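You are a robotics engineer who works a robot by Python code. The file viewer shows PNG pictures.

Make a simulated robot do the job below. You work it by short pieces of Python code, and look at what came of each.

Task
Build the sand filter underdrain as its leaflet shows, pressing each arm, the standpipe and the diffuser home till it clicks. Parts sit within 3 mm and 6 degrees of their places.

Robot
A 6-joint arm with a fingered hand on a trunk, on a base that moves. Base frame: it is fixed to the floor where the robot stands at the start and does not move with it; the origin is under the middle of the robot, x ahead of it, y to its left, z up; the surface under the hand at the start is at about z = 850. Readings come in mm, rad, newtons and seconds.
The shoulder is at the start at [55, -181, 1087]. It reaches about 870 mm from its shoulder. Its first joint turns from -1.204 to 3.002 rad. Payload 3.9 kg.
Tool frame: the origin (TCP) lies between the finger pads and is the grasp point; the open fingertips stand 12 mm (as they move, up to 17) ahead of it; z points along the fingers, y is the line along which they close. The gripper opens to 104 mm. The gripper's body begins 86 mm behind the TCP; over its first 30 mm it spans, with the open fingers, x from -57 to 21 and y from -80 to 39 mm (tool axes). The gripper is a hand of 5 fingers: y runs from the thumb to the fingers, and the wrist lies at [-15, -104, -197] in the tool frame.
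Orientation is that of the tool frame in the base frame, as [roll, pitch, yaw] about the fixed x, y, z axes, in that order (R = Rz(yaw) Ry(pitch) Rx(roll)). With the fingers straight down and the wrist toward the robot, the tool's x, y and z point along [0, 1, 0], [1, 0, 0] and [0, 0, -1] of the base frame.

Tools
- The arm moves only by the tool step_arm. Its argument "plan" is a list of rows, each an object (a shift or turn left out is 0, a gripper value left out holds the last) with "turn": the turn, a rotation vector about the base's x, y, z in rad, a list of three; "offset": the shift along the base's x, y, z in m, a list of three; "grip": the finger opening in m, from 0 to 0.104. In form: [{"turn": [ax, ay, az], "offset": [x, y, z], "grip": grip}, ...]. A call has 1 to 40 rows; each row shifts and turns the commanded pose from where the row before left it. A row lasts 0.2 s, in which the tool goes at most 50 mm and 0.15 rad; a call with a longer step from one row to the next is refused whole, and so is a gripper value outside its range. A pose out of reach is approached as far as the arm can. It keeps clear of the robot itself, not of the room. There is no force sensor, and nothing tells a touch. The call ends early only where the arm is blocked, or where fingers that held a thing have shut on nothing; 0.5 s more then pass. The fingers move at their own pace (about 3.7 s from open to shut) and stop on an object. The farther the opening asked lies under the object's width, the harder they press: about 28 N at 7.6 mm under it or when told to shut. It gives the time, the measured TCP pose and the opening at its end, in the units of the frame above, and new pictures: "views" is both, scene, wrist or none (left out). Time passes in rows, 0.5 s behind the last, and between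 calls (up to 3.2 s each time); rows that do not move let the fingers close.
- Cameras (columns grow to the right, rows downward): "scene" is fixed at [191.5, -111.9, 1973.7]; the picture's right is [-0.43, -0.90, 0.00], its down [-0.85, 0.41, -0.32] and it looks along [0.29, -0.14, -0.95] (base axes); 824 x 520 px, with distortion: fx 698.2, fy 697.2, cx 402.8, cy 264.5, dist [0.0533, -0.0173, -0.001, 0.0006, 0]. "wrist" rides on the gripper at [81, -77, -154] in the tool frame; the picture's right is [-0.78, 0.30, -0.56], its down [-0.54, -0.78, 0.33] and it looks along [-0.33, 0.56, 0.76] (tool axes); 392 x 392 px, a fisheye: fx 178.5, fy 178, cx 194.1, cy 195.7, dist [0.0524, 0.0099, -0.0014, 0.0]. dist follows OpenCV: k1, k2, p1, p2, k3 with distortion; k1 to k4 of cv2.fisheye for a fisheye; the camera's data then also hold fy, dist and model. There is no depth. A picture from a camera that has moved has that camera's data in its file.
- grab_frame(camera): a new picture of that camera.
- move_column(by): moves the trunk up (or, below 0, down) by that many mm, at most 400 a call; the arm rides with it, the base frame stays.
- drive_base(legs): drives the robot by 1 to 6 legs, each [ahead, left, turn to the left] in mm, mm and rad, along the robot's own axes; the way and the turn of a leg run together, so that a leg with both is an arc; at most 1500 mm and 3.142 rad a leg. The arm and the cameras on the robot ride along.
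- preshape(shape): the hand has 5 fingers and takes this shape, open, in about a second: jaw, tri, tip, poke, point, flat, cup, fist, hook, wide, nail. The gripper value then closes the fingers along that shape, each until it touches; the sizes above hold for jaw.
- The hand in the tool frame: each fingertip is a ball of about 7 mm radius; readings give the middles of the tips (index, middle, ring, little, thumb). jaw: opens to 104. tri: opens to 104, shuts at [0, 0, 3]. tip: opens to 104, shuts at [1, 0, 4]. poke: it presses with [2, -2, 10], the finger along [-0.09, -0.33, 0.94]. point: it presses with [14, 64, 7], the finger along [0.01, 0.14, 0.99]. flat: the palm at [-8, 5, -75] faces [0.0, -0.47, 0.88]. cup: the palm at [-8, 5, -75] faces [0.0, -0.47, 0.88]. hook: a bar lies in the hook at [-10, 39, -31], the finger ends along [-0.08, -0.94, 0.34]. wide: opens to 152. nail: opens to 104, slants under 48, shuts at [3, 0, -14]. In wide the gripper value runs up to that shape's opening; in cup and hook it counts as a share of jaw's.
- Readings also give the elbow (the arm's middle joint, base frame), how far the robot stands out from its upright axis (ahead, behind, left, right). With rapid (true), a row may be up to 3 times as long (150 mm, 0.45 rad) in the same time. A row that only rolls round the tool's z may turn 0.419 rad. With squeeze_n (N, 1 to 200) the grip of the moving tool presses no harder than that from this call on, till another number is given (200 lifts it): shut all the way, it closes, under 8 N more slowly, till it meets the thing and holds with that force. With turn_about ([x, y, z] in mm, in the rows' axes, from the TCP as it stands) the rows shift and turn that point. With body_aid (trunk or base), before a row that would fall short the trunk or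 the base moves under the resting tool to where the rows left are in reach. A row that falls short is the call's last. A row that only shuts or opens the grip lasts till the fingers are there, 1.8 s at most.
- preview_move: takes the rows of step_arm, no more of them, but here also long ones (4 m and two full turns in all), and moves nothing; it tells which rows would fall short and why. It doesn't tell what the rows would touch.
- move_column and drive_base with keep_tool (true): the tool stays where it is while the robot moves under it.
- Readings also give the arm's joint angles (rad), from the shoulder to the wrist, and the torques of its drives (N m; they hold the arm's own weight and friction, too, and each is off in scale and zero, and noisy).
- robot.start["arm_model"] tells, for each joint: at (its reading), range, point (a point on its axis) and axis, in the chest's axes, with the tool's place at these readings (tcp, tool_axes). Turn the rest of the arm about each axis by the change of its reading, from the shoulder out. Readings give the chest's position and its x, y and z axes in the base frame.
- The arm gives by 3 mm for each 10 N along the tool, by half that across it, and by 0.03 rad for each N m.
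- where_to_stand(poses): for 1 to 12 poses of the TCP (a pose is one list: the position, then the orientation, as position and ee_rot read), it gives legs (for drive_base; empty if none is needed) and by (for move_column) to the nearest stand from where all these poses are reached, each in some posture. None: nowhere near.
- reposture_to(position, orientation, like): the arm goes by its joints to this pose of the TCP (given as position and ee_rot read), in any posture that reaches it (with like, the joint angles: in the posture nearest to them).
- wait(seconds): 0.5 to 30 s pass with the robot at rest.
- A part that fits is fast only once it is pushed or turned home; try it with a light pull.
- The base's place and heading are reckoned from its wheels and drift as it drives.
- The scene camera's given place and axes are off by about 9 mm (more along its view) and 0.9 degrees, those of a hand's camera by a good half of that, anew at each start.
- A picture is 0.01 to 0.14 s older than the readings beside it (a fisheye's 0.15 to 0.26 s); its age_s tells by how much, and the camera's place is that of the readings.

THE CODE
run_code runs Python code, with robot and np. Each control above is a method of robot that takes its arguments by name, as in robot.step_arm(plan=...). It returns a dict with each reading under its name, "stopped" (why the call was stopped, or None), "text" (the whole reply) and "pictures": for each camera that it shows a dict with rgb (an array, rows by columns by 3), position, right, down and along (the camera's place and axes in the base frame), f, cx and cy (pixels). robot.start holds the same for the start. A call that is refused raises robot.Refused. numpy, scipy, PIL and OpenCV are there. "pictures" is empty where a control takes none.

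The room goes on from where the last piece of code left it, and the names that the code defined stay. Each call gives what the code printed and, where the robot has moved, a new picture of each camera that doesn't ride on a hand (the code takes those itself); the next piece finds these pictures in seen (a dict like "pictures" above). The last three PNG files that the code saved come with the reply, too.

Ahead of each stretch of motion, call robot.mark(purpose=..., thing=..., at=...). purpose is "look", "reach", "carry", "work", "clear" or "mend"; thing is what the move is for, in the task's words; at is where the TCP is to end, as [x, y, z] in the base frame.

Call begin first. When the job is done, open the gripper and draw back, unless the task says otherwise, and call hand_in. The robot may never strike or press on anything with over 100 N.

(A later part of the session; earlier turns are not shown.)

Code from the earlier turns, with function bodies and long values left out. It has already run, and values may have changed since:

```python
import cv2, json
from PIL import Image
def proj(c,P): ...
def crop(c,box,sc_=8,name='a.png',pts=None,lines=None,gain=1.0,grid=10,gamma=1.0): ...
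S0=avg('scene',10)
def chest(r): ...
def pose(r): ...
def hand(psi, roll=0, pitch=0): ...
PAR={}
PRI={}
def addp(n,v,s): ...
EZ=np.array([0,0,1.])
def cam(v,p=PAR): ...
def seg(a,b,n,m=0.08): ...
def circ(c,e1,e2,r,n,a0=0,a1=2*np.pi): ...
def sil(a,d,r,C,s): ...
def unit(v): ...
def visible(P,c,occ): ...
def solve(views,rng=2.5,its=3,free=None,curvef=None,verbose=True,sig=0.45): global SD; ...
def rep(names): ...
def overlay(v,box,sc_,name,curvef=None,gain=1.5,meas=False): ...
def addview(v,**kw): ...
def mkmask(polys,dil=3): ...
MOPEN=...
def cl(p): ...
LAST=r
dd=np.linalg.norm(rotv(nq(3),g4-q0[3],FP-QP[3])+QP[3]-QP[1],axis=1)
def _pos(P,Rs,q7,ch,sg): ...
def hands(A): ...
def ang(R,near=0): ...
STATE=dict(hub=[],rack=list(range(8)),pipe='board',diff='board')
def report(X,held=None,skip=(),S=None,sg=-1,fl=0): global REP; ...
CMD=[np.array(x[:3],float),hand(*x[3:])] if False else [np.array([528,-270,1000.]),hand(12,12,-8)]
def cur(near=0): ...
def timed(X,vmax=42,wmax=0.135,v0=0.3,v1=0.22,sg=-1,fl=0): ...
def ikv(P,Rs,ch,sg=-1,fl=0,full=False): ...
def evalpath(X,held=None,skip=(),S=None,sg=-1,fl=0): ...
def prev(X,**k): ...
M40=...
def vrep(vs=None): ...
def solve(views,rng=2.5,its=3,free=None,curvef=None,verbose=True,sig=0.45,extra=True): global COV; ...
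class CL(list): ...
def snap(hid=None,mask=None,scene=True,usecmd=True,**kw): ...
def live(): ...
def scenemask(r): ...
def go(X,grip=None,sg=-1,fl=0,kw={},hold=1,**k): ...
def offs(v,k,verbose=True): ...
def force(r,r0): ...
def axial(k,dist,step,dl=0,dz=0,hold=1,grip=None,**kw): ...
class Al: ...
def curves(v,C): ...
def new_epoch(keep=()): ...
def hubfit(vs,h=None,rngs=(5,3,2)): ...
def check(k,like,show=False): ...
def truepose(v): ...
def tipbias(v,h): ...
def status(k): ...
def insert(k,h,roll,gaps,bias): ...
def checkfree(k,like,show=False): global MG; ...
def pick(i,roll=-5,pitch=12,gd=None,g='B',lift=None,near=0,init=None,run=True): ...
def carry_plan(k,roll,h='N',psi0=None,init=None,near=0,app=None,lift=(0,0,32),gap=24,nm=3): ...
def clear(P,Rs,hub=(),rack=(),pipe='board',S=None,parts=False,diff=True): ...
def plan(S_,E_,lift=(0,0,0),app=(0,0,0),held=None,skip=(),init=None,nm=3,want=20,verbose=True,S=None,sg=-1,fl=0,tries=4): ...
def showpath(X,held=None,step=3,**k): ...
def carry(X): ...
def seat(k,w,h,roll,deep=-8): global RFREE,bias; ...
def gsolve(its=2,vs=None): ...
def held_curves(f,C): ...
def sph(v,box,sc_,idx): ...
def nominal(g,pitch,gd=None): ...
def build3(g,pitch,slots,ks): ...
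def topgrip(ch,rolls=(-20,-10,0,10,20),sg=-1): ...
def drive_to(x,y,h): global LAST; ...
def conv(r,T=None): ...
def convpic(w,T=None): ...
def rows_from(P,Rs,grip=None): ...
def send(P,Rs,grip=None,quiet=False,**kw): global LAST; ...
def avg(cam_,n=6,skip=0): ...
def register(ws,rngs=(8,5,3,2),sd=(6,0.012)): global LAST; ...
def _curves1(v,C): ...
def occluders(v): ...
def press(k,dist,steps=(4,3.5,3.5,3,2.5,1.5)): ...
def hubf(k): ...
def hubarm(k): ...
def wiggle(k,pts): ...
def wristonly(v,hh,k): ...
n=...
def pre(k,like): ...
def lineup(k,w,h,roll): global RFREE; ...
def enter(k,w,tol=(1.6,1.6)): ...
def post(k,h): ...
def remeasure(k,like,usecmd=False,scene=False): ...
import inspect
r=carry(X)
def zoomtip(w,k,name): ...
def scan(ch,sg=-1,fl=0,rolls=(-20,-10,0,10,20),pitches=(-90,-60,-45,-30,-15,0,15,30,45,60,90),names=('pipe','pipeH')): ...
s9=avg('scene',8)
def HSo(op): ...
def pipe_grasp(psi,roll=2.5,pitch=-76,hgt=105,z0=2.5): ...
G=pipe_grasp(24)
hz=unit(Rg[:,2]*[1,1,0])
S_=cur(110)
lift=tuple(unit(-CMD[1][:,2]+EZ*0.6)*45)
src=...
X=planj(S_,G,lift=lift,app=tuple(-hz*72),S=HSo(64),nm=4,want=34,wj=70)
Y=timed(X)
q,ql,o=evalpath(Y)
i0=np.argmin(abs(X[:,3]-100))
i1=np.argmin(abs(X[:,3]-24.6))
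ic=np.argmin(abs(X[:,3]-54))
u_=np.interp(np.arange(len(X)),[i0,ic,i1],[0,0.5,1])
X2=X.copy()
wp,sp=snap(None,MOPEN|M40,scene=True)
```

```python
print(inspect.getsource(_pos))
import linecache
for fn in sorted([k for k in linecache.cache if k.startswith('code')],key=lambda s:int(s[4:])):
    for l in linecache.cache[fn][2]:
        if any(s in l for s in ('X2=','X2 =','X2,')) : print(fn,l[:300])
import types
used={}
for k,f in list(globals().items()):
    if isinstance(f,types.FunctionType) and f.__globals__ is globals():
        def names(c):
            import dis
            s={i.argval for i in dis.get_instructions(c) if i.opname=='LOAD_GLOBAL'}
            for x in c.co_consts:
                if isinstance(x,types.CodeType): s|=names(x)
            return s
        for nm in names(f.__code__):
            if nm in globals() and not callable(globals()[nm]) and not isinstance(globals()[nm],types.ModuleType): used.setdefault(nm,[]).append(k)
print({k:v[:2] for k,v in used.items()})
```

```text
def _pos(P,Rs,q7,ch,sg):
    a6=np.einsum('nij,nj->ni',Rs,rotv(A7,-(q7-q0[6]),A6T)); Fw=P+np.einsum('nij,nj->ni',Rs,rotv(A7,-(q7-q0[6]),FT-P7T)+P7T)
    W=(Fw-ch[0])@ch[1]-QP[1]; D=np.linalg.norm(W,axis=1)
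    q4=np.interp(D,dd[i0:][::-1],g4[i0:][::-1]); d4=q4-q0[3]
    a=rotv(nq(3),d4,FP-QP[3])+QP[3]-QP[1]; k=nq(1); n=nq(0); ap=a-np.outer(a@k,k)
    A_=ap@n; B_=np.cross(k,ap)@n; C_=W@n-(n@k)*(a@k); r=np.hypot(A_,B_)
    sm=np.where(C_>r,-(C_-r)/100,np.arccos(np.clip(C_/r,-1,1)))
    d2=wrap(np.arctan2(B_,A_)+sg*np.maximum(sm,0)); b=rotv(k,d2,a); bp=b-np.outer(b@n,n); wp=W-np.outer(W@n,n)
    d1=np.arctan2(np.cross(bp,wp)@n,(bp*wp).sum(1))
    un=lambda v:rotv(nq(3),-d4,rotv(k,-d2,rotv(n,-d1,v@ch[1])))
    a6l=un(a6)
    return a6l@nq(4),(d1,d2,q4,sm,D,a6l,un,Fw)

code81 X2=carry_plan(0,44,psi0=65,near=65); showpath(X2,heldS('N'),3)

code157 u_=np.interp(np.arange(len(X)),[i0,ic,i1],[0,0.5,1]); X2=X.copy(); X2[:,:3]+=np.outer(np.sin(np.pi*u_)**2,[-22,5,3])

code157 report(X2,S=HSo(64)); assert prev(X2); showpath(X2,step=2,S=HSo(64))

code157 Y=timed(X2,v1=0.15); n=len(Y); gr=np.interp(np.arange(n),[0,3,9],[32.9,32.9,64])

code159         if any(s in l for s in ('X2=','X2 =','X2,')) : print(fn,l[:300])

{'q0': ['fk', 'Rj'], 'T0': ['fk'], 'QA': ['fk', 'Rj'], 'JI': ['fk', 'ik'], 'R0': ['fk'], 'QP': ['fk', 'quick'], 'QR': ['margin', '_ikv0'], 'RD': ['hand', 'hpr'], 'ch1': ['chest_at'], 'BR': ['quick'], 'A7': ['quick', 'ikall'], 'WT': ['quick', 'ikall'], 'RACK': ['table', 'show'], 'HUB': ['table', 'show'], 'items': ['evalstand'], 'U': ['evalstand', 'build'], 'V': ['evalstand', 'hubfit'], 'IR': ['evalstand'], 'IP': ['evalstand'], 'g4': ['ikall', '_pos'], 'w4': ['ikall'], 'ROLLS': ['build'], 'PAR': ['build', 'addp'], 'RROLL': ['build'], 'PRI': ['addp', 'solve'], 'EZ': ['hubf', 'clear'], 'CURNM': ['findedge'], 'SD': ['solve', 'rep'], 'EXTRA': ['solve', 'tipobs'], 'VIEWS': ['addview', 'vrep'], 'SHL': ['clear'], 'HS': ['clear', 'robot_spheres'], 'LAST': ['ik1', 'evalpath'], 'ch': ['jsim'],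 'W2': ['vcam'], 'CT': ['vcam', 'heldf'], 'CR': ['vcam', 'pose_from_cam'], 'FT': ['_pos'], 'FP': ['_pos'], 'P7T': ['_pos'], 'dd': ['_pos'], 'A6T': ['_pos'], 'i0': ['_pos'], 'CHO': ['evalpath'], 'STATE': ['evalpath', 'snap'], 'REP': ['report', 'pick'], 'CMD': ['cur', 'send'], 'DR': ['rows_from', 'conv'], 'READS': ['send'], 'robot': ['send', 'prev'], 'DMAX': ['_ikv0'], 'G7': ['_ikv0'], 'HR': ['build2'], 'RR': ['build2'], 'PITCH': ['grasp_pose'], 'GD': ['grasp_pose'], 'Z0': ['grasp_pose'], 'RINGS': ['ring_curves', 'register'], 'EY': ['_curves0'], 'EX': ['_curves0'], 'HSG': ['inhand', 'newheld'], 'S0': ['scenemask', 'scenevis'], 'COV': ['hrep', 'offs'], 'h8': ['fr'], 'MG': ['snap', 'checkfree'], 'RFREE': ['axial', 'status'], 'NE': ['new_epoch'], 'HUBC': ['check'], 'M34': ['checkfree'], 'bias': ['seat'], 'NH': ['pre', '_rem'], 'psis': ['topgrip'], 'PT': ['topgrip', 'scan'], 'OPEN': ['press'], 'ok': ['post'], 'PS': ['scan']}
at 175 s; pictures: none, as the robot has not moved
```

```python
i0=int(np.argmax(dd)); print(i0, ikv(pose(LAST)[0][None],pose(LAST)[1][None],chest(LAST))[:2], LAST['joint angles'])
report(X2,S=HSo(64)); assert prev(X2); showpath(X2,step=2,S=HSo(64))
assert REP['q']>0.07 and REP['cl']['pipe']>=10
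Y=timed(X2,v1=0.15); n=len(Y)
robot.mark(purpose='reach',thing='standpipe',at=cl(G[:3]))
r=send(Y[:,:3],hands(Y[:,3:]),grip=[31,31,31]+[64]*(n-3)); print(r['joint angles'],r['fingertips'])
```

```text
7 [array([[ 0.03,  1.14, -0.  ,  0.99,  1.74, -1.83, -2.22]]), array([0.17])] [0.005, 1.152, 0.0, 1.018, 1.759, -1.81, -2.201]
path: qual 0.09 (at 0.12) jump 0.03 len 490 zmax 979 {'hub': 26, 'table': 39, 'pipe': 11, 'diff': 37, 'h2': 30, 'h0': 12, 'h7': 40, 'h1': 19, 'rail': 25}
26 rows
[ 372. -498.  930.  113.   -4.    1.] 0.13 {'h0': 23, 'h1': 21}
[ 390. -454.  966.  112.   -7.    4.] 0.12 {'h1': 27}
[ 426. -381.  978.  107.   -9.    6.] 0.14 {'hub': 28}
[ 474. -313.  979.  100.   -4.    3.] 0.24 {}
[ 520. -263.  975.   89.    3.   -6.] 0.31 {}
[ 553. -238.  972.   77.    6.  -15.] 0.4 {}
[ 574. -225.  971.   65.    8.  -25.] 0.51 {}
[ 588. -219.  970.   55.    8.  -35.] 0.62 {}
[ 597. -216.  969.   45.    8.  -45.] 0.41 {}
[ 604. -212.  968.   36.    6.  -56.] 0.21 {}
[ 610. -207.  966.   30.    5.  -65.] 0.12 {}
[ 617. -211.  965.   25.    3.  -74.] 0.15 {}
[ 634. -252.  965.   24.    3.  -76.] 0.32 {'pipe': 12, 'rail': 25}
t 181.2 26 rows; pos [ 639.91 -263.54  965.9 ] err [0.39 0.23 1.33] mrad [ 6.92  1.61 -4.38] grip 62.6  
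[0.206, 0.138, 0.0, 1.274, -1.197, -0.737, -0.002] [[5.9, 38.9, 3.2], [-10.7, 38.5, 4.1], [-28.1, 40.1, -0.8], [-41.7, 42.4, -12.5], [0.6, -40.1, 3.0]]
at 181 s; pictures: scene
```

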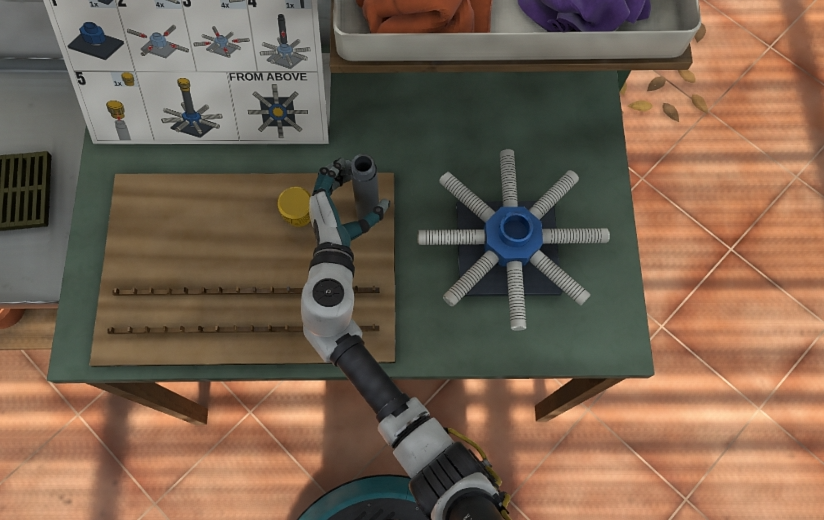

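```python
wp,sp=snap(None,MOPEN|M40,scene=True)
Image.fromarray(overlay(wp,(0,0,392,392),3,None,gain=1.3)).save('g2.png')
```

```text
at 181 s; pictures: g2.png
```

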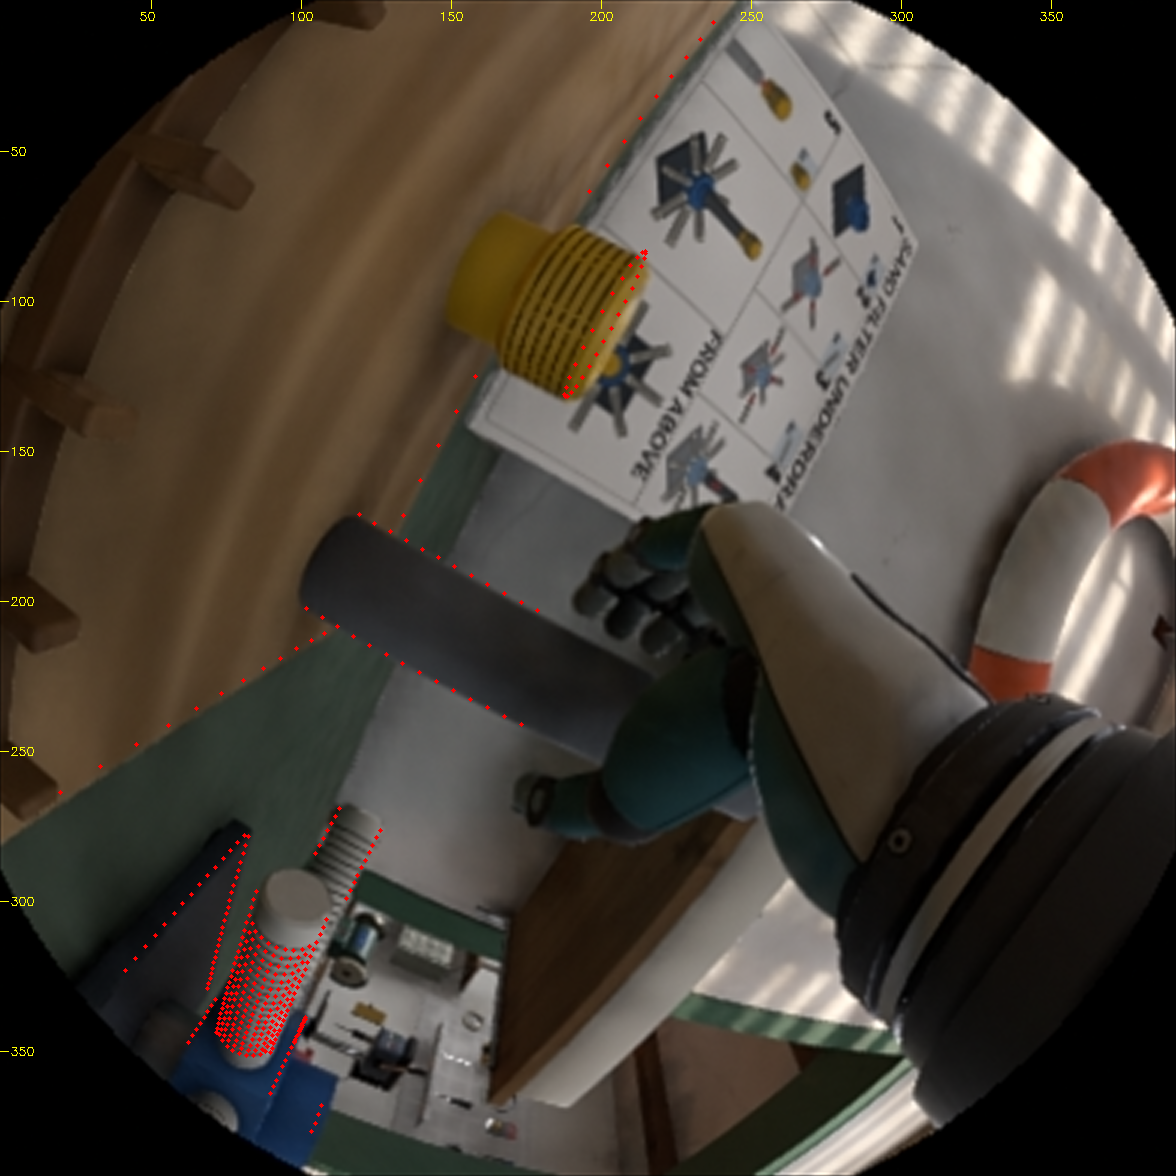

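```python
def rect(v,ctr,half=(45,45),sc=8,pts=None,gain=1.6,gamma=0.8,ticks=True):
    # upright view on the vertical plane through ctr that faces the camera; sc px per mm
    c=cam(v); ctr=np.array(ctr,float); f_=unit((ctr-c['position'])*[1,1,0]); e1=np.cross(f_,EZ)
    a,b=np.meshgrid(np.arange(-half[0],half[0],1/sc),np.arange(half[1],-half[1],-1/sc)); uv=proj(c,ctr+a.reshape(-1,1)*e1+b.reshape(-1,1)*EZ).astype(np.float32)
    im=cv2.remap(np.clip(255*(np.asarray(c['rgb'],np.float32)/255*gain)**gamma,0,255).astype(np.float32),uv[:,0].reshape(a.shape),uv[:,1].reshape(a.shape),cv2.INTER_CUBIC); im=np.clip(im,0,255).astype(np.uint8).copy()
    T=lambda x,z:(int((x+half[0])*sc),int((half[1]-z)*sc))
    if ticks:
        for x in range(-(half[0]//10)*10,half[0],10): u=T(x,0)[0]; cv2.line(im,(u,0),(u,8),(0,255,255)); cv2.putText(im,str(x),(u-8,20),0,0.4,(0,255,255))
        for z in range(int((ctr[2]-half[1])//10+1)*10,int(ctr[2]+half[1]),10): u=T(0,z-ctr[2])[1]; cv2.line(im,(0,u),(8,u),(0,255,255)); cv2.putText(im,str(z),(10,u+4),0,0.4,(0,255,255))
    if pts is not None:
        d=np.array(pts)-c['position']; Q=c['position']+d*(((ctr-c['position'])@f_)/(d@f_))[:,None]-ctr
        for q in Q: cv2.circle(im,T(q@e1,q[2]),2,(255,0,0),-1)
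    return im
def vpts(v,cf):
    c=cam(v); occ=occluders(v); o=[]
    for nm,f,w in cf(v,c['position']): P=f(PAR); o+=list(P[visible(P,c,occ)])
    return np.array(o)
Image.fromarray(np.hstack([rect(wp,[PAR['dx'],PAR['dy'],886]),rect(wp,[PAR['px'],PAR['py'],886])])).save('g3.png')
```

```text
at 181 s; pictures: g3.png
```

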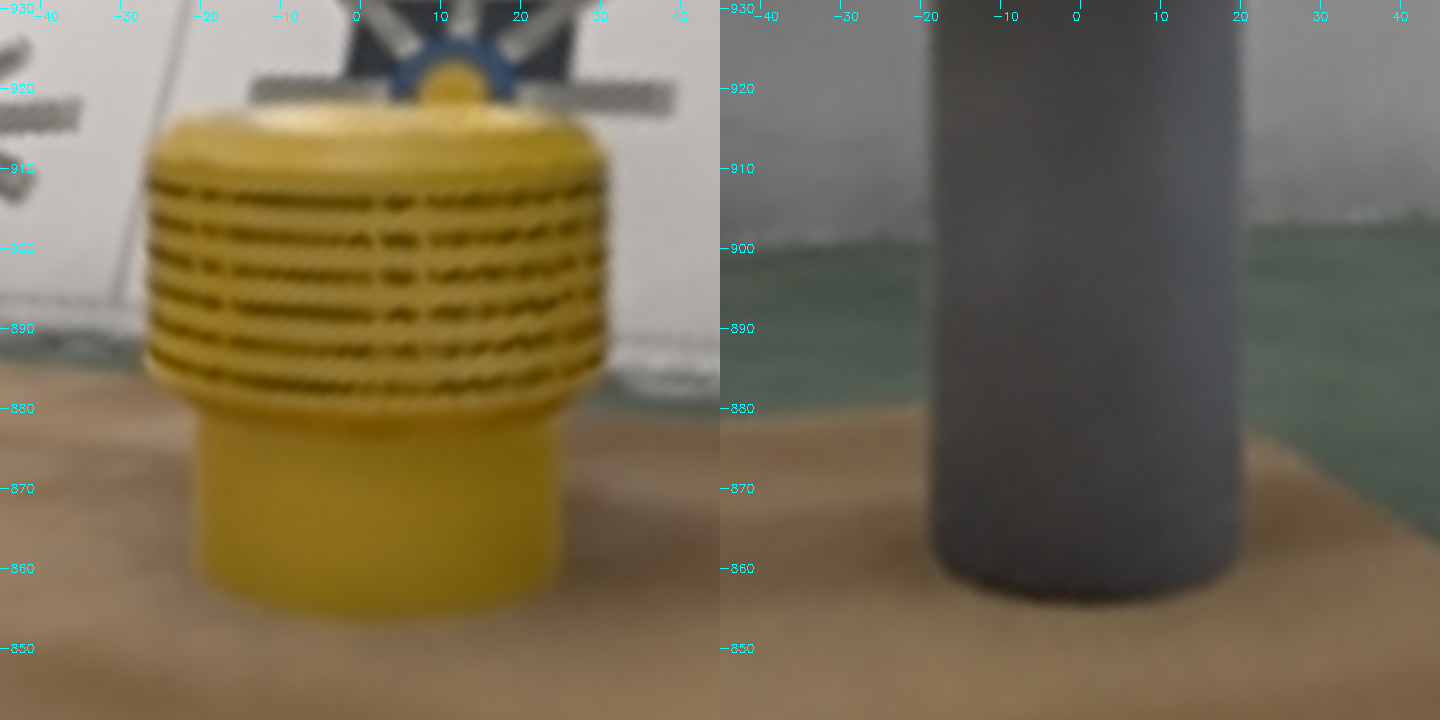

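```python
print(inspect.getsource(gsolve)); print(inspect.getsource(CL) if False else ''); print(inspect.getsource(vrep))
for n_,v_,s_ in (('pch',1.2,1),('pL',191.5,3),('pLn',171,3),('pnR',17.5,1.5),('dcR',22.7,1),('dR2',28.6,1),('dh2',52.5,1),('ds0',29,2),('dsp',3.95,0.2)): addp(n_,v_,s_)
def newpose(n,b,t=(0,0),sd=(3,3,3,0.05)):
    for k_,v_,s_ in zip('xyz',b,sd[:3]): addp(n+k_,v_,s_)
    addp(n+'a',t[0],sd[3]); addp(n+'b',t[1],sd[3]); return n
def posef(n):
    if n=='Pboard': return lambda p:(np.array([p['px'],p['py'],p['bz']]),EZ)
    if n=='Dboard': return lambda p:(np.array([p['dx'],p['dy'],p['bz']]),EZ)
    if n=='Hub': return lambda p:(np.array([p['hx'],p['hy'],p['hz1']]),EZ)
    return lambda p:(np.array([p[n+'x'],p[n+'y'],p[n+'z']]),unit(np.array([p[n+'a'],p[n+'b'],1.])))
ev=lambda x,p:x(p) if callable(x) else (p[x] if isinstance(x,str) else x)
def sides(nm,pf,C,R,h0,h1,n,w):
    def f(p,s_):
        b,u=pf(p); o=sil(b,u,ev(R,p),C,s_); return seg(b+o+u*ev(h0,p),b+o+u*ev(h1,p),n,0)
    return [(nm,lambda p,s_=s_:f(p,s_),w) for s_ in(-1,1)]
def arc(nm,pf,C,R,h,a0,a1,n,w):
    def f(p):
        b,u=pf(p); e=C-b; e=unit(e-u*(e@u)); return circ(b+u*ev(h,p),e,np.cross(u,e),ev(R,p),n,a0,a1)
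    return [(nm,f,w)]
def pipe_curves(pf,C,h0=4,bottom=True,top=True):
    b,u=pf(PAR); hi=unit(C-b)@u>0.7; o=sides('Pside',pf,C,'pR',h0,166,56,0.9)
    if bottom: o+=arc('Pbot',pf,C,'pR','pch',-1.3,1.3,15,0.7) if hi else arc('Pbot',pf,C,lambda p:p['pR']-p['pch'],0,-1.0,1.0,15,0.7)
    if top and hi: o+=arc('Pbore',pf,C,'pri','pL',0,2*np.pi,24,0.9)
    if top and not hi: o+=sides('Pneckside',pf,C,'pnR',174,187,7,0.9)
    return o
def diff_curves(pf,C):
    b,u=pf(PAR); el=unit(C-b)@u
    if el>0.7: return arc('Dtop',pf,C,'dR2','dh2',np.pi/2,1.5*np.pi,26,0.9)+sides('Ddrum',pf,C,'dR2',28,50,5,0.7)+arc('Dbot',pf,C,'dcR',0,-0.7,0.7,11,0.6)
    o=sides('Dcolside',pf,C,'dcR',2.5,18,9,0.9)+sides('Ddrumside',pf,C,'dR2',28,50,11,0.7)+(arc('Dbot',pf,C,'dcR',0,-1,1,17,0.7) if el>0 else arc('Dbot',pf,C,'dcR',0,np.pi-1.1,np.pi+1.1,17,0.7))
    for j in range(6): o+=arc('Dring',pf,C,'dR2',lambda p,j=j:p['ds0']+j*p['dsp'],-1,1,17,0.45)
    return o
def curvesP(v,C):
    o=[x for x in list.__iter__(curves({**v,'pipe':'x','diff':'x'},C)) if not x[0].startswith(v.get('drop',('zz',)))]
    if v.get('pp'): o+=pipe_curves(posef(v['pp']),C,**v.get('pkw',{}))
    if v.get('dp'): o+=diff_curves(posef(v['dp']),C)
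    o+=v.get('more',lambda C:[])(C)
    return CL([x for x in o if not x[0].startswith(v.get('drop',('zz',)))])
_occ1=occluders
def occluders(v):
    o=_occ1({**v,'pipe':'x' if v.get('pp') else v.get('pipe','board'),'diff':'x' if v.get('dp') else v.get('diff','board')})
    if v.get('pp'): b,u=posef(v['pp'])(PAR); o+=[(b+u*1.5,u,168.5,PAR['pR']-0.2),(b+u*168,u,20,PAR['pnR']-0.5)]
    if v.get('dp'): b,u=posef(v['dp'])(PAR); o+=[(b,u,27,PAR['dcR']-0.2),(b+u*26,u,PAR['dh2']-26.5,PAR['dR2']-0.2)]
    return o
M64=mkmask([[(190,195),(212,170),(250,163),(325,215),(392,230),(392,392),(300,392),(275,305),(250,275),(205,285),(168,278),(168,255),(198,255),(215,225)]],2)
wp.update(pp='Pboard',dp='Dboard',mask=M64,drop=('harmring',)); sp.update(pp='Pboard',static=True)
s9v=addview(s9,rack=[],hub=[6,4,0,3,7,5],pipe='board',diff='board',pp='Pboard',dp='Dboard',grp='g0',only=('board',),hid=None)
P0=dict(PAR); PAR['dy']-=1.5
SH='px py dx dy pR pch pL pri dcR dR2 dh2 ds0 dsp'.split()
for i in range(3): PRI[f"v{wp['id']}t{i}"]=(0,1.2); PRI[f"v{wp['id']}r{i}"]=(0,0.004)
fr_=lambda n:n in SH or n.startswith('v%dt'%wp['id']) or n.startswith('v%dr'%wp['id'])
for rng in (4,3,2,1.5):
    wp['drop']=('harmring','Dring') if rng>2 else ('harmring',); solve([wp,s9v],rng,3,fr_,curvesP,extra=False)
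rep(' '.join(SH)+' bz'); vrep([wp])
Image.fromarray(np.hstack([rect(wp,[PAR['dx'],PAR['dy'],886],pts=vpts(wp,curvesP)),rect(wp,[PAR['px'],PAR['py'],886],pts=vpts(wp,curvesP))])).save('g4.png')
overlay(s9v,(265,145,395,235),10,'g5.png',curvesP); overlay(wp,(0,0,392,392),3,'g6.png',curvesP);
```

```text
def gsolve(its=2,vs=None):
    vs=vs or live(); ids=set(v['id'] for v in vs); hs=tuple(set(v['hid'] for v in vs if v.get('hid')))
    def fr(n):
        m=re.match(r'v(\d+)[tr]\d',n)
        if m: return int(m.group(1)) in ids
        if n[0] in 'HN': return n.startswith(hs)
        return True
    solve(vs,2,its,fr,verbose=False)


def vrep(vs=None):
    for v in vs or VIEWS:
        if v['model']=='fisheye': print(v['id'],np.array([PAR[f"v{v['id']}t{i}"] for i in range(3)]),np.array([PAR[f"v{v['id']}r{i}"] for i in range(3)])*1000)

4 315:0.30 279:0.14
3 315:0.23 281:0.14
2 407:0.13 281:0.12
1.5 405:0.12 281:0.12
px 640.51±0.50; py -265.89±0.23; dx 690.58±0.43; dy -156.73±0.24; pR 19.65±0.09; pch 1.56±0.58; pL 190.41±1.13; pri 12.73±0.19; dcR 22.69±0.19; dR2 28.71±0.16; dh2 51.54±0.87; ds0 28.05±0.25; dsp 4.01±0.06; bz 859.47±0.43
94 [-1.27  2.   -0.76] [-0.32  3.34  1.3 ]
at 181 s; pictures: g4.png, g5.png, g6.png
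```

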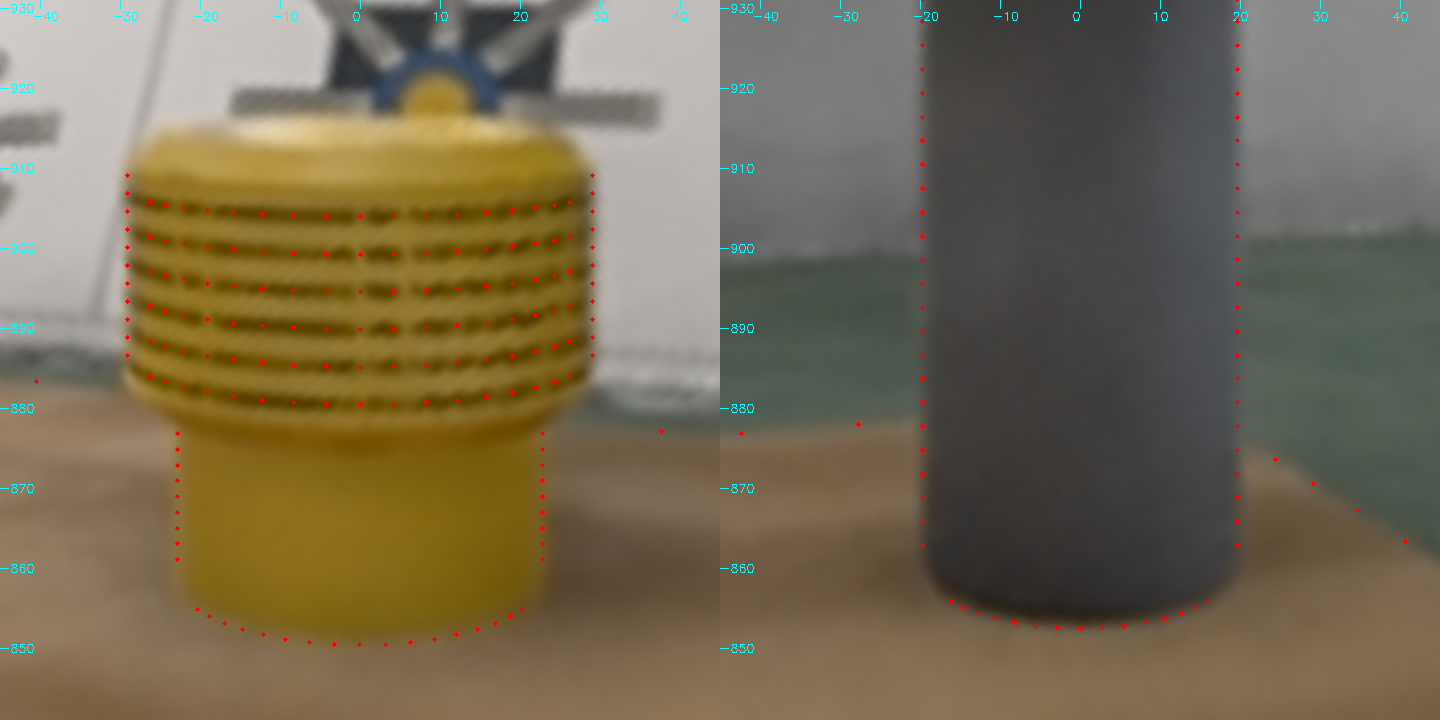

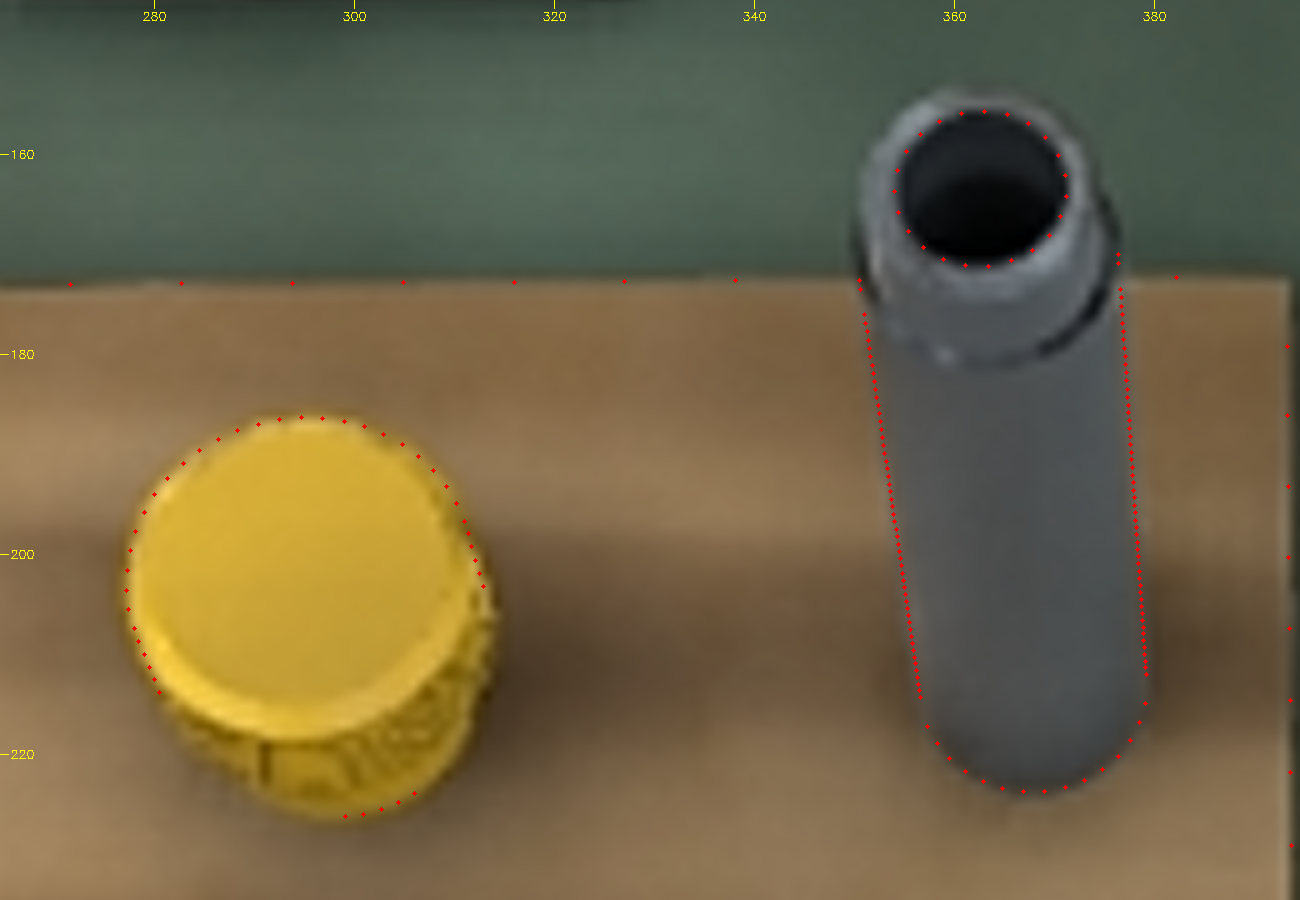

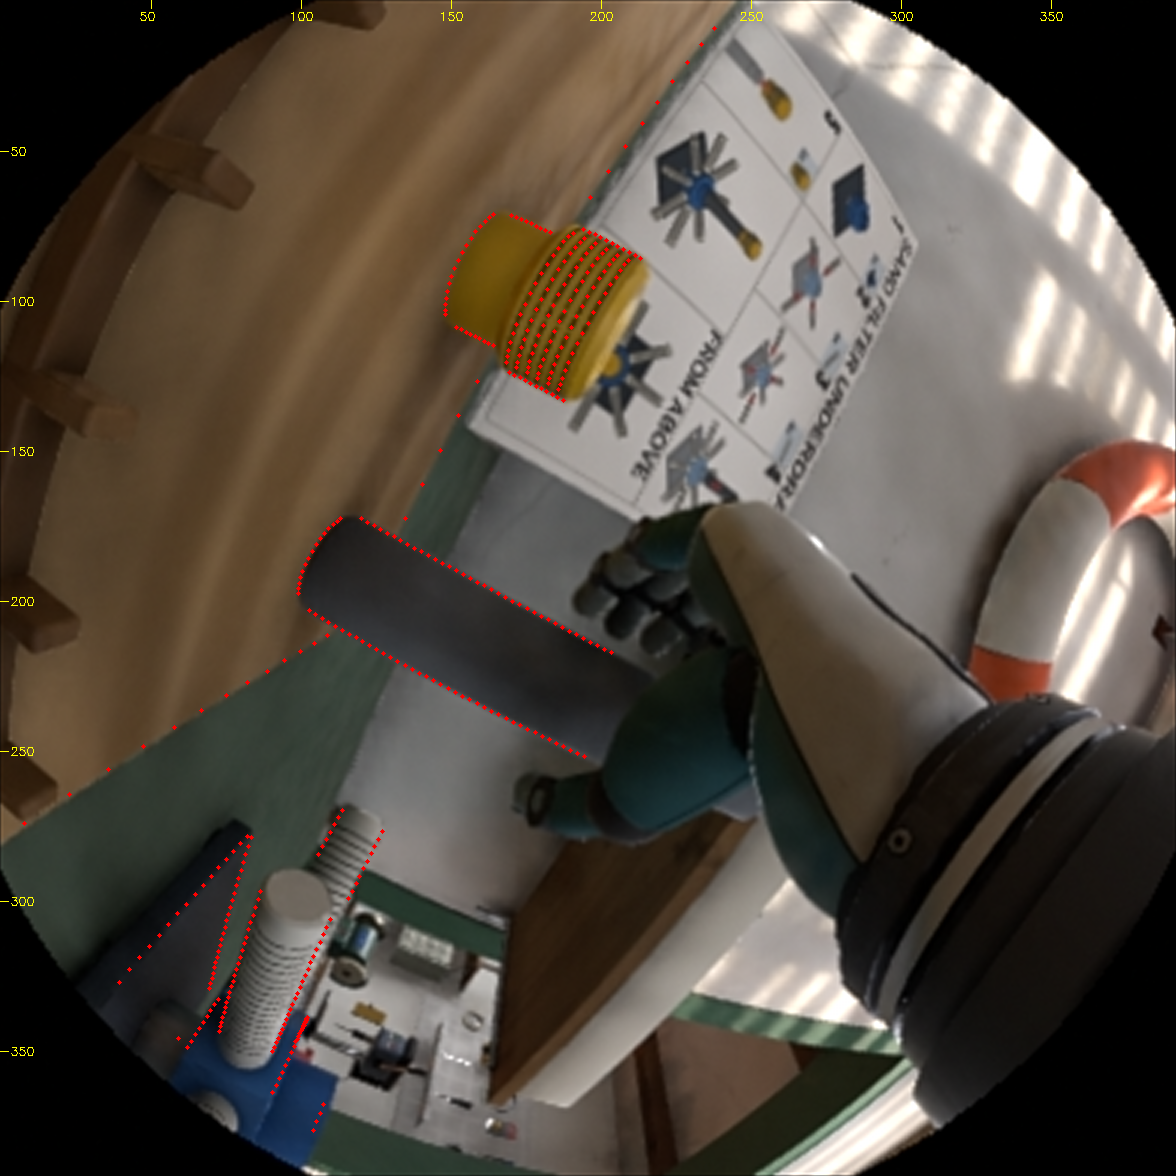

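```python
p_,R_=pose(wp['r']); print('pipe axis in tool',R_.T@(np.array([PAR['px'],PAR['py'],p_[2]])-p_))
r=send([CMD[0]],[CMD[1]],grip=0); print(r['fingertips'])
```

```text
pipe axis in tool [-0.63  0.21  2.4 ]
t 183.4 1 rows; pos [ 640.01 -263.54  965.6 ] err [0.49 0.23 1.03] mrad [ 3.69  6.42 -5.65] grip 29.1  
[[5.7, 23.2, 4.1], [-11.7, 21.6, 3.6], [-27.3, 20.8, 0.0], [-42.4, 20.9, -12.9], [-0.5, -25.3, 3.7]]
at 183 s; pictures: scene
```

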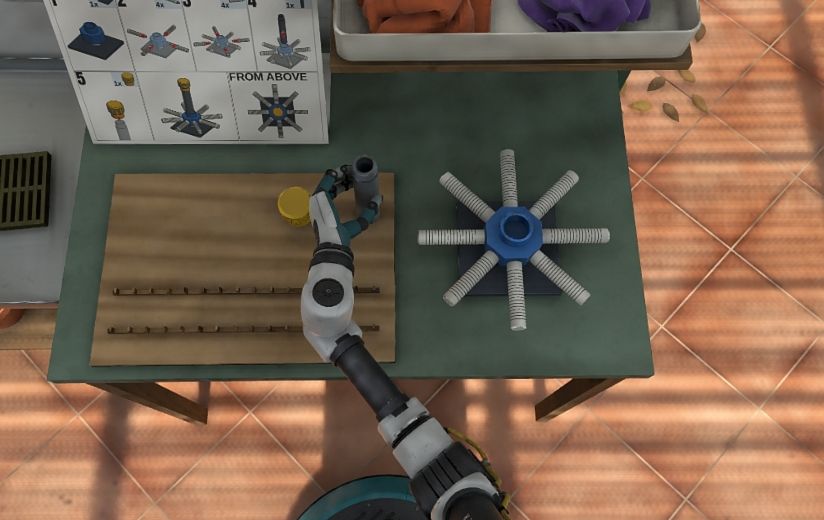

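```python
MP=mkmask([[(182,205),(210,172),(250,163),(325,215),(392,230),(392,392),(300,392),(275,305),(250,275),(205,282),(170,268),(172,240),(198,240),(207,222)]],2)
NP=[0]
def psnap(mask,**kw):
    w,s=snap(None,mask,scene=True,usecmd=False); R_=pose(w['r'])[1]; off=R_@[0,0,-2.0]+[0,0,-1.3]
    for i in range(3): addp(f"v{w['id']}t{i}",off[i],1.0); PRI[f"v{w['id']}r{i}"]=(0,0.003)
    w.update(drop=('harmring',),**kw); s.update(static=True,drop=('harmring','board'),**kw); return w,s
def vfree(vs): return tuple('v%d%s'%(v['id'],c) for v in vs for c in 'tr')
def intool(n,w):
    p,R=truepose(w); b,u=posef(n)(PAR); return R.T@(b-p),R.T@u
STATE['pipe']='held'; NP[0]+=1; pn=newpose('Q%d_'%NP[0],[PAR['px'],PAR['py'],PAR['bz']])
w,s=psnap(MP,pp=pn,dp='Dboard'); s['dp']=None; s['diff']='x'
for rng in (5,3,2,1.5): solve([w,s],rng,3,lambda n:n.startswith((pn,)+vfree([w])),curvesP,extra=False)
rep(' '.join(pn+k for k in 'xyzab')); vrep([w]); print(intool(pn,w))
Image.fromarray(np.hstack([overlay(w,(80,140,240,300),5,None,curvesP),overlay(s,(310,140,410,240),8,None,curvesP)])).save('g7.png')
```

```text
5 396:0.18 655:0.12
3 391:0.15 652:0.12
2 381:0.11 645:0.12
1.5 380:0.12 642:0.12
Q1_x 640.96±0.62; Q1_y -266.33±0.44; Q1_z 859.71±0.34; Q1_a -0.02±0.00; Q1_b -0.00±0.00
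97 [-1.32  1.91 -1.31] [-0.88  2.26 -0.35]
(array([98.93,  5.83, 30.87]), array([-0.97, -0.06, -0.25]))
at 183 s; pictures: g7.png
```

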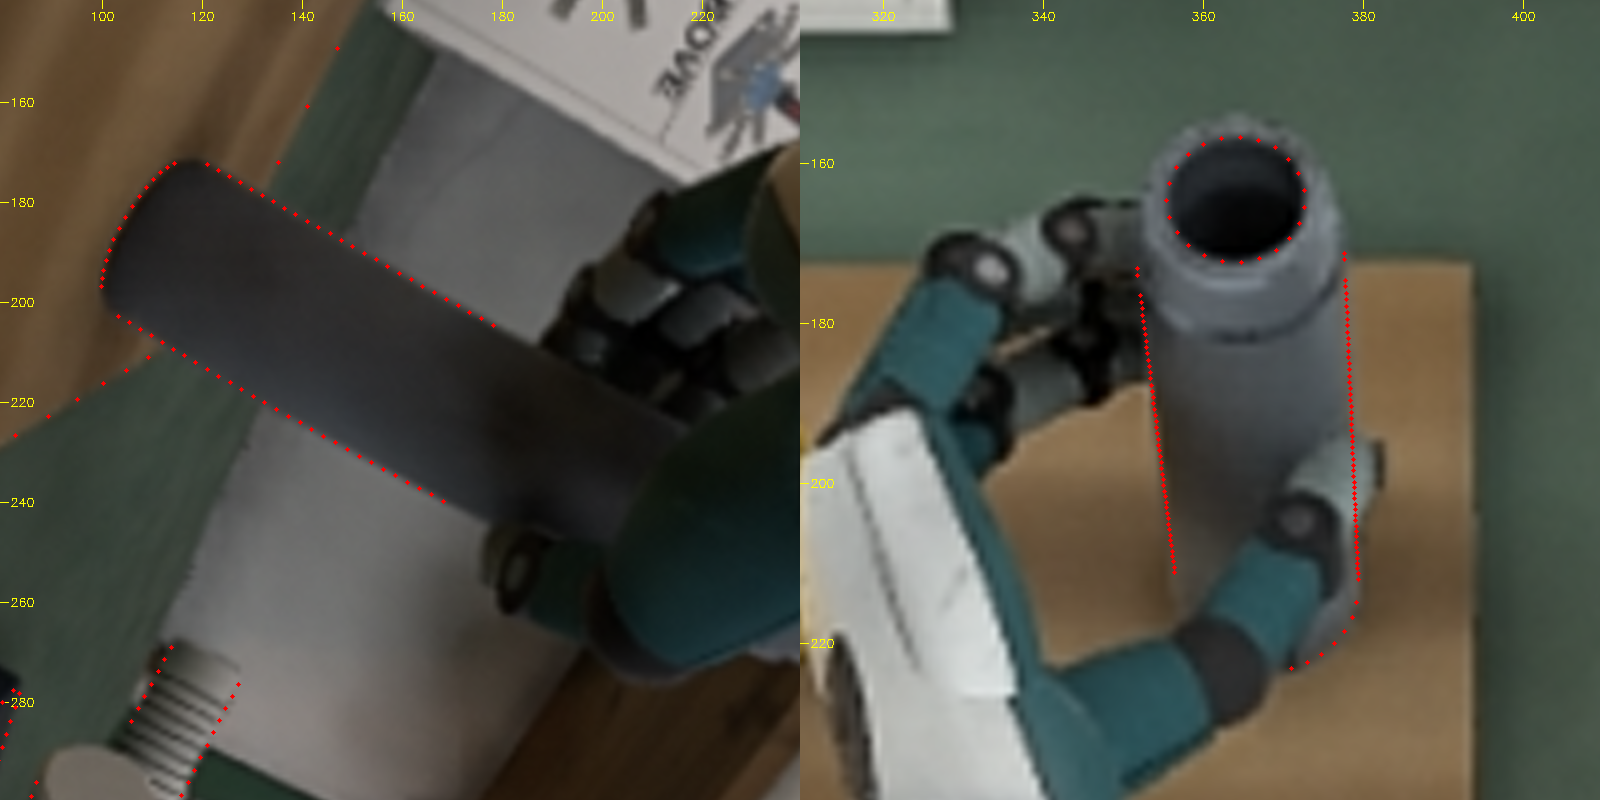

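```python
def over(ih,tgt,psi):
    # hand pose that holds the part upright with its bottom centre at tgt
    b,u=ih; R=hand(psi,np.degrees(np.arcsin(-u[1])),np.degrees(np.arctan2(u[0],-u[2]))); assert np.linalg.norm(R@u-EZ)<1e-6
    return np.r_[np.array(tgt)-R@b,ang(R,psi)]
def incmd(n,w):
    p,R=w['r']['cmd']; b,u=posef(n)(PAR); return R.T@(b-p),R.T@u
ih=incmd(pn,w); HP=np.array([(*(ih[0]+ih[1]*s_),r_) for s_,r_ in((14,24),(45,22),(80,22),(115,22),(150,22),(178,22))])
E=over(ih,[PAR['hx'],PAR['hy'],PAR['cz']+6],-37); print(E)
X=planj(cur(24),E,lift=(0,0,60),app=(0,0,26),held=HP,S=HSo(36),nm=2,want=26,wj=30); print(prev(X)); showpath(X,HP,step=1,S=HSo(36))
```

```text
[ 485.49 -455.1  1063.81  -37.      3.41  -75.82]
path: qual 0.25 (at 0.90) jump 0.01 len 320 zmax 1084 {'table': 43, 'rail': 26, 'Hhub': -4, 'Htable': -9, 'Hh6': 28, 'Hh4': 43, 'Hh2': 43, 'Hh0': 43, 'Hh3': 43, 'Hh7': 43, 'Hh5': 41, 'Hh1': 43}
True
13 rows
[ 639. -264.  980.   24.    3.  -76.] 0.38 {'Htable': 6}
[ 638. -265. 1005.   23.    3.  -76.] 0.38 {}
[ 626. -281. 1028.   18.    3.  -76.] 0.4 {}
[ 609. -304. 1039.   11.    3.  -76.] 0.43 {}
[ 591. -326. 1047.    4.    3.  -76.] 0.47 {'Hh6': 28}
[ 573. -349. 1054.   -3.    3.  -76.] 0.53 {'Hh6': 29}
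[ 555. -371. 1062.  -10.    3.  -76.] 0.59 {}
[ 536. -394. 1069.  -17.    3.  -76.] 0.51 {}
[ 519. -415. 1076.  -24.    3.  -76.] 0.41 {'Hhub': 16}
[ 504. -433. 1081.  -30.    3.  -76.] 0.33 {'Hhub': 13}
[ 493. -447. 1084.  -34.    3.  -76.] 0.27 {'Hhub': 16}
[ 486. -455. 1075.  -37.    3.  -76.] 0.25 {'Hhub': 7}
[ 485. -455. 1064.  -37.    3.  -76.] 0.27 {'Hhub': -4}
at 183 s; pictures: scene
```

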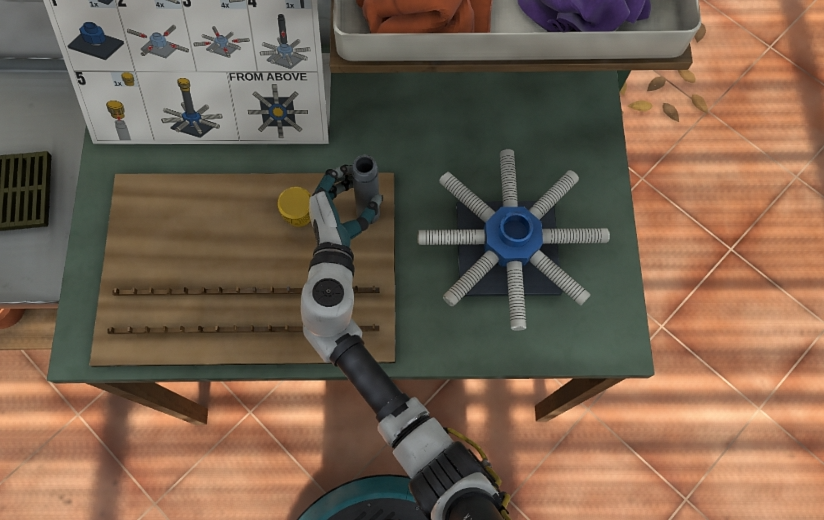

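```python
print(REP['cl']['Hshelf'],REP['cl']['shelf']); robot.mark(purpose='carry',thing='standpipe',at=cl(E[:3])); r=go(X,hold=0,v1=0.1,v0=0.2); print(r['fingertips'])
```

```text
93 97
t 186.5 13 rows; pos [ 487.09 -455.21 1064.6 ] err [ 1.6  -0.11  0.79] mrad [ 4.59 -5.45 -1.76] grip 28.9  
[[7.0, 23.1, 4.0], [-11.3, 22.2, 3.9], [-27.6, 19.6, 0.1], [-42.4, 19.0, -12.0], [1.3, -24.1, 3.5]]
at 187 s; pictures: scene
```

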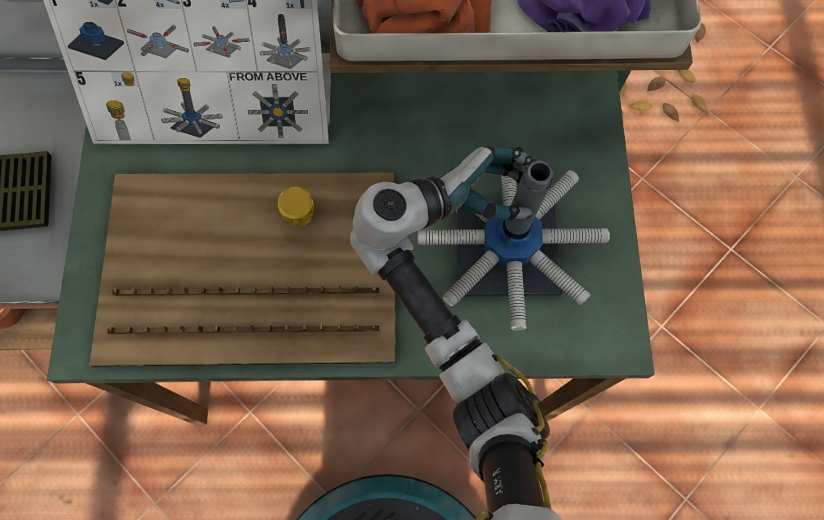

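```python
def handmask(r,op):
    c=cam(S0); p,R=pose(r); S=HSo(op); m=np.zeros((520,824),np.uint8)
    for x,r_ in zip(p+S[:,:3]@R.T,S[:,3]):
        uv=proj(c,x)[0]; cv2.circle(m,(int(uv[0]*8),int(uv[1]*8)),int(8*(c['f']*r_/((x-c['position'])@c['along'])+2.5)),1,-1,8,3)
    return m>0
collar=lambda C:sides('colside',posef('Hub'),C,'cro',3,20,9,0.9)
def pmeas(ih,name):
    NP[0]+=1; pn=newpose('Q%d_'%NP[0],(0,0,0)); w,s=psnap(MP,pp=pn); w['more']=collar; s['mask']=s['mask']|handmask(w['r'],32)
    p,R=truepose(w); u=R@ih[1]; newpose(pn,p+R@ih[0],u[:2]/u[2]); s['diff']=w['diff']='x'
    for rng in (5,3,2,1.5): solve([w,s],rng,3,lambda n:n.startswith((pn,)+vfree([w])) or n=='cro',curvesP,extra=False,verbose=rng<2)
    b,u=posef(pn)(PAR); w['o']=b-[PAR['hx'],PAR['hy'],PAR['cz']]; print('bottom - collar top',w['o'],'±',np.array([SD[pn+k] for k in 'xyz']),'tilt deg',np.degrees(u[:2]),'cro',PAR['cro']); vrep([w]); print(intool(pn,w))
    H=[PAR['hx'],PAR['hy'],955]
    Image.fromarray(np.vstack([np.hstack([rect(w,H,(40,40),8),rect(w,H,(40,40),8,pts=vpts(w,curvesP))]),np.hstack([crop(s,(496,205,536,245),16,None,gain=2),overlay(s,(480,160,560,240),8,None,curvesP,gain=2)])])).save(name)
    return w,s,pn
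iht=intool(pn,w); w,s,pn=pmeas(iht,'q1.png'); overlay(w,(0,0,392,392),3,'q1b.png',curvesP);
```

```text
1.5 409:0.18 469:0.16
bottom - collar top [ 3.29 -2.82  6.38] ± [0.18 0.33 0.29] tilt deg [-1.2   1.07] cro 25.621201456335143
99 [ 0.74  1.09 -1.77] [-2.97 -0.45  1.34]
(array([99.1 ,  7.46, 31.06]), array([-0.96, -0.08, -0.25]))
at 187 s; pictures: q1.png, q1b.png
```

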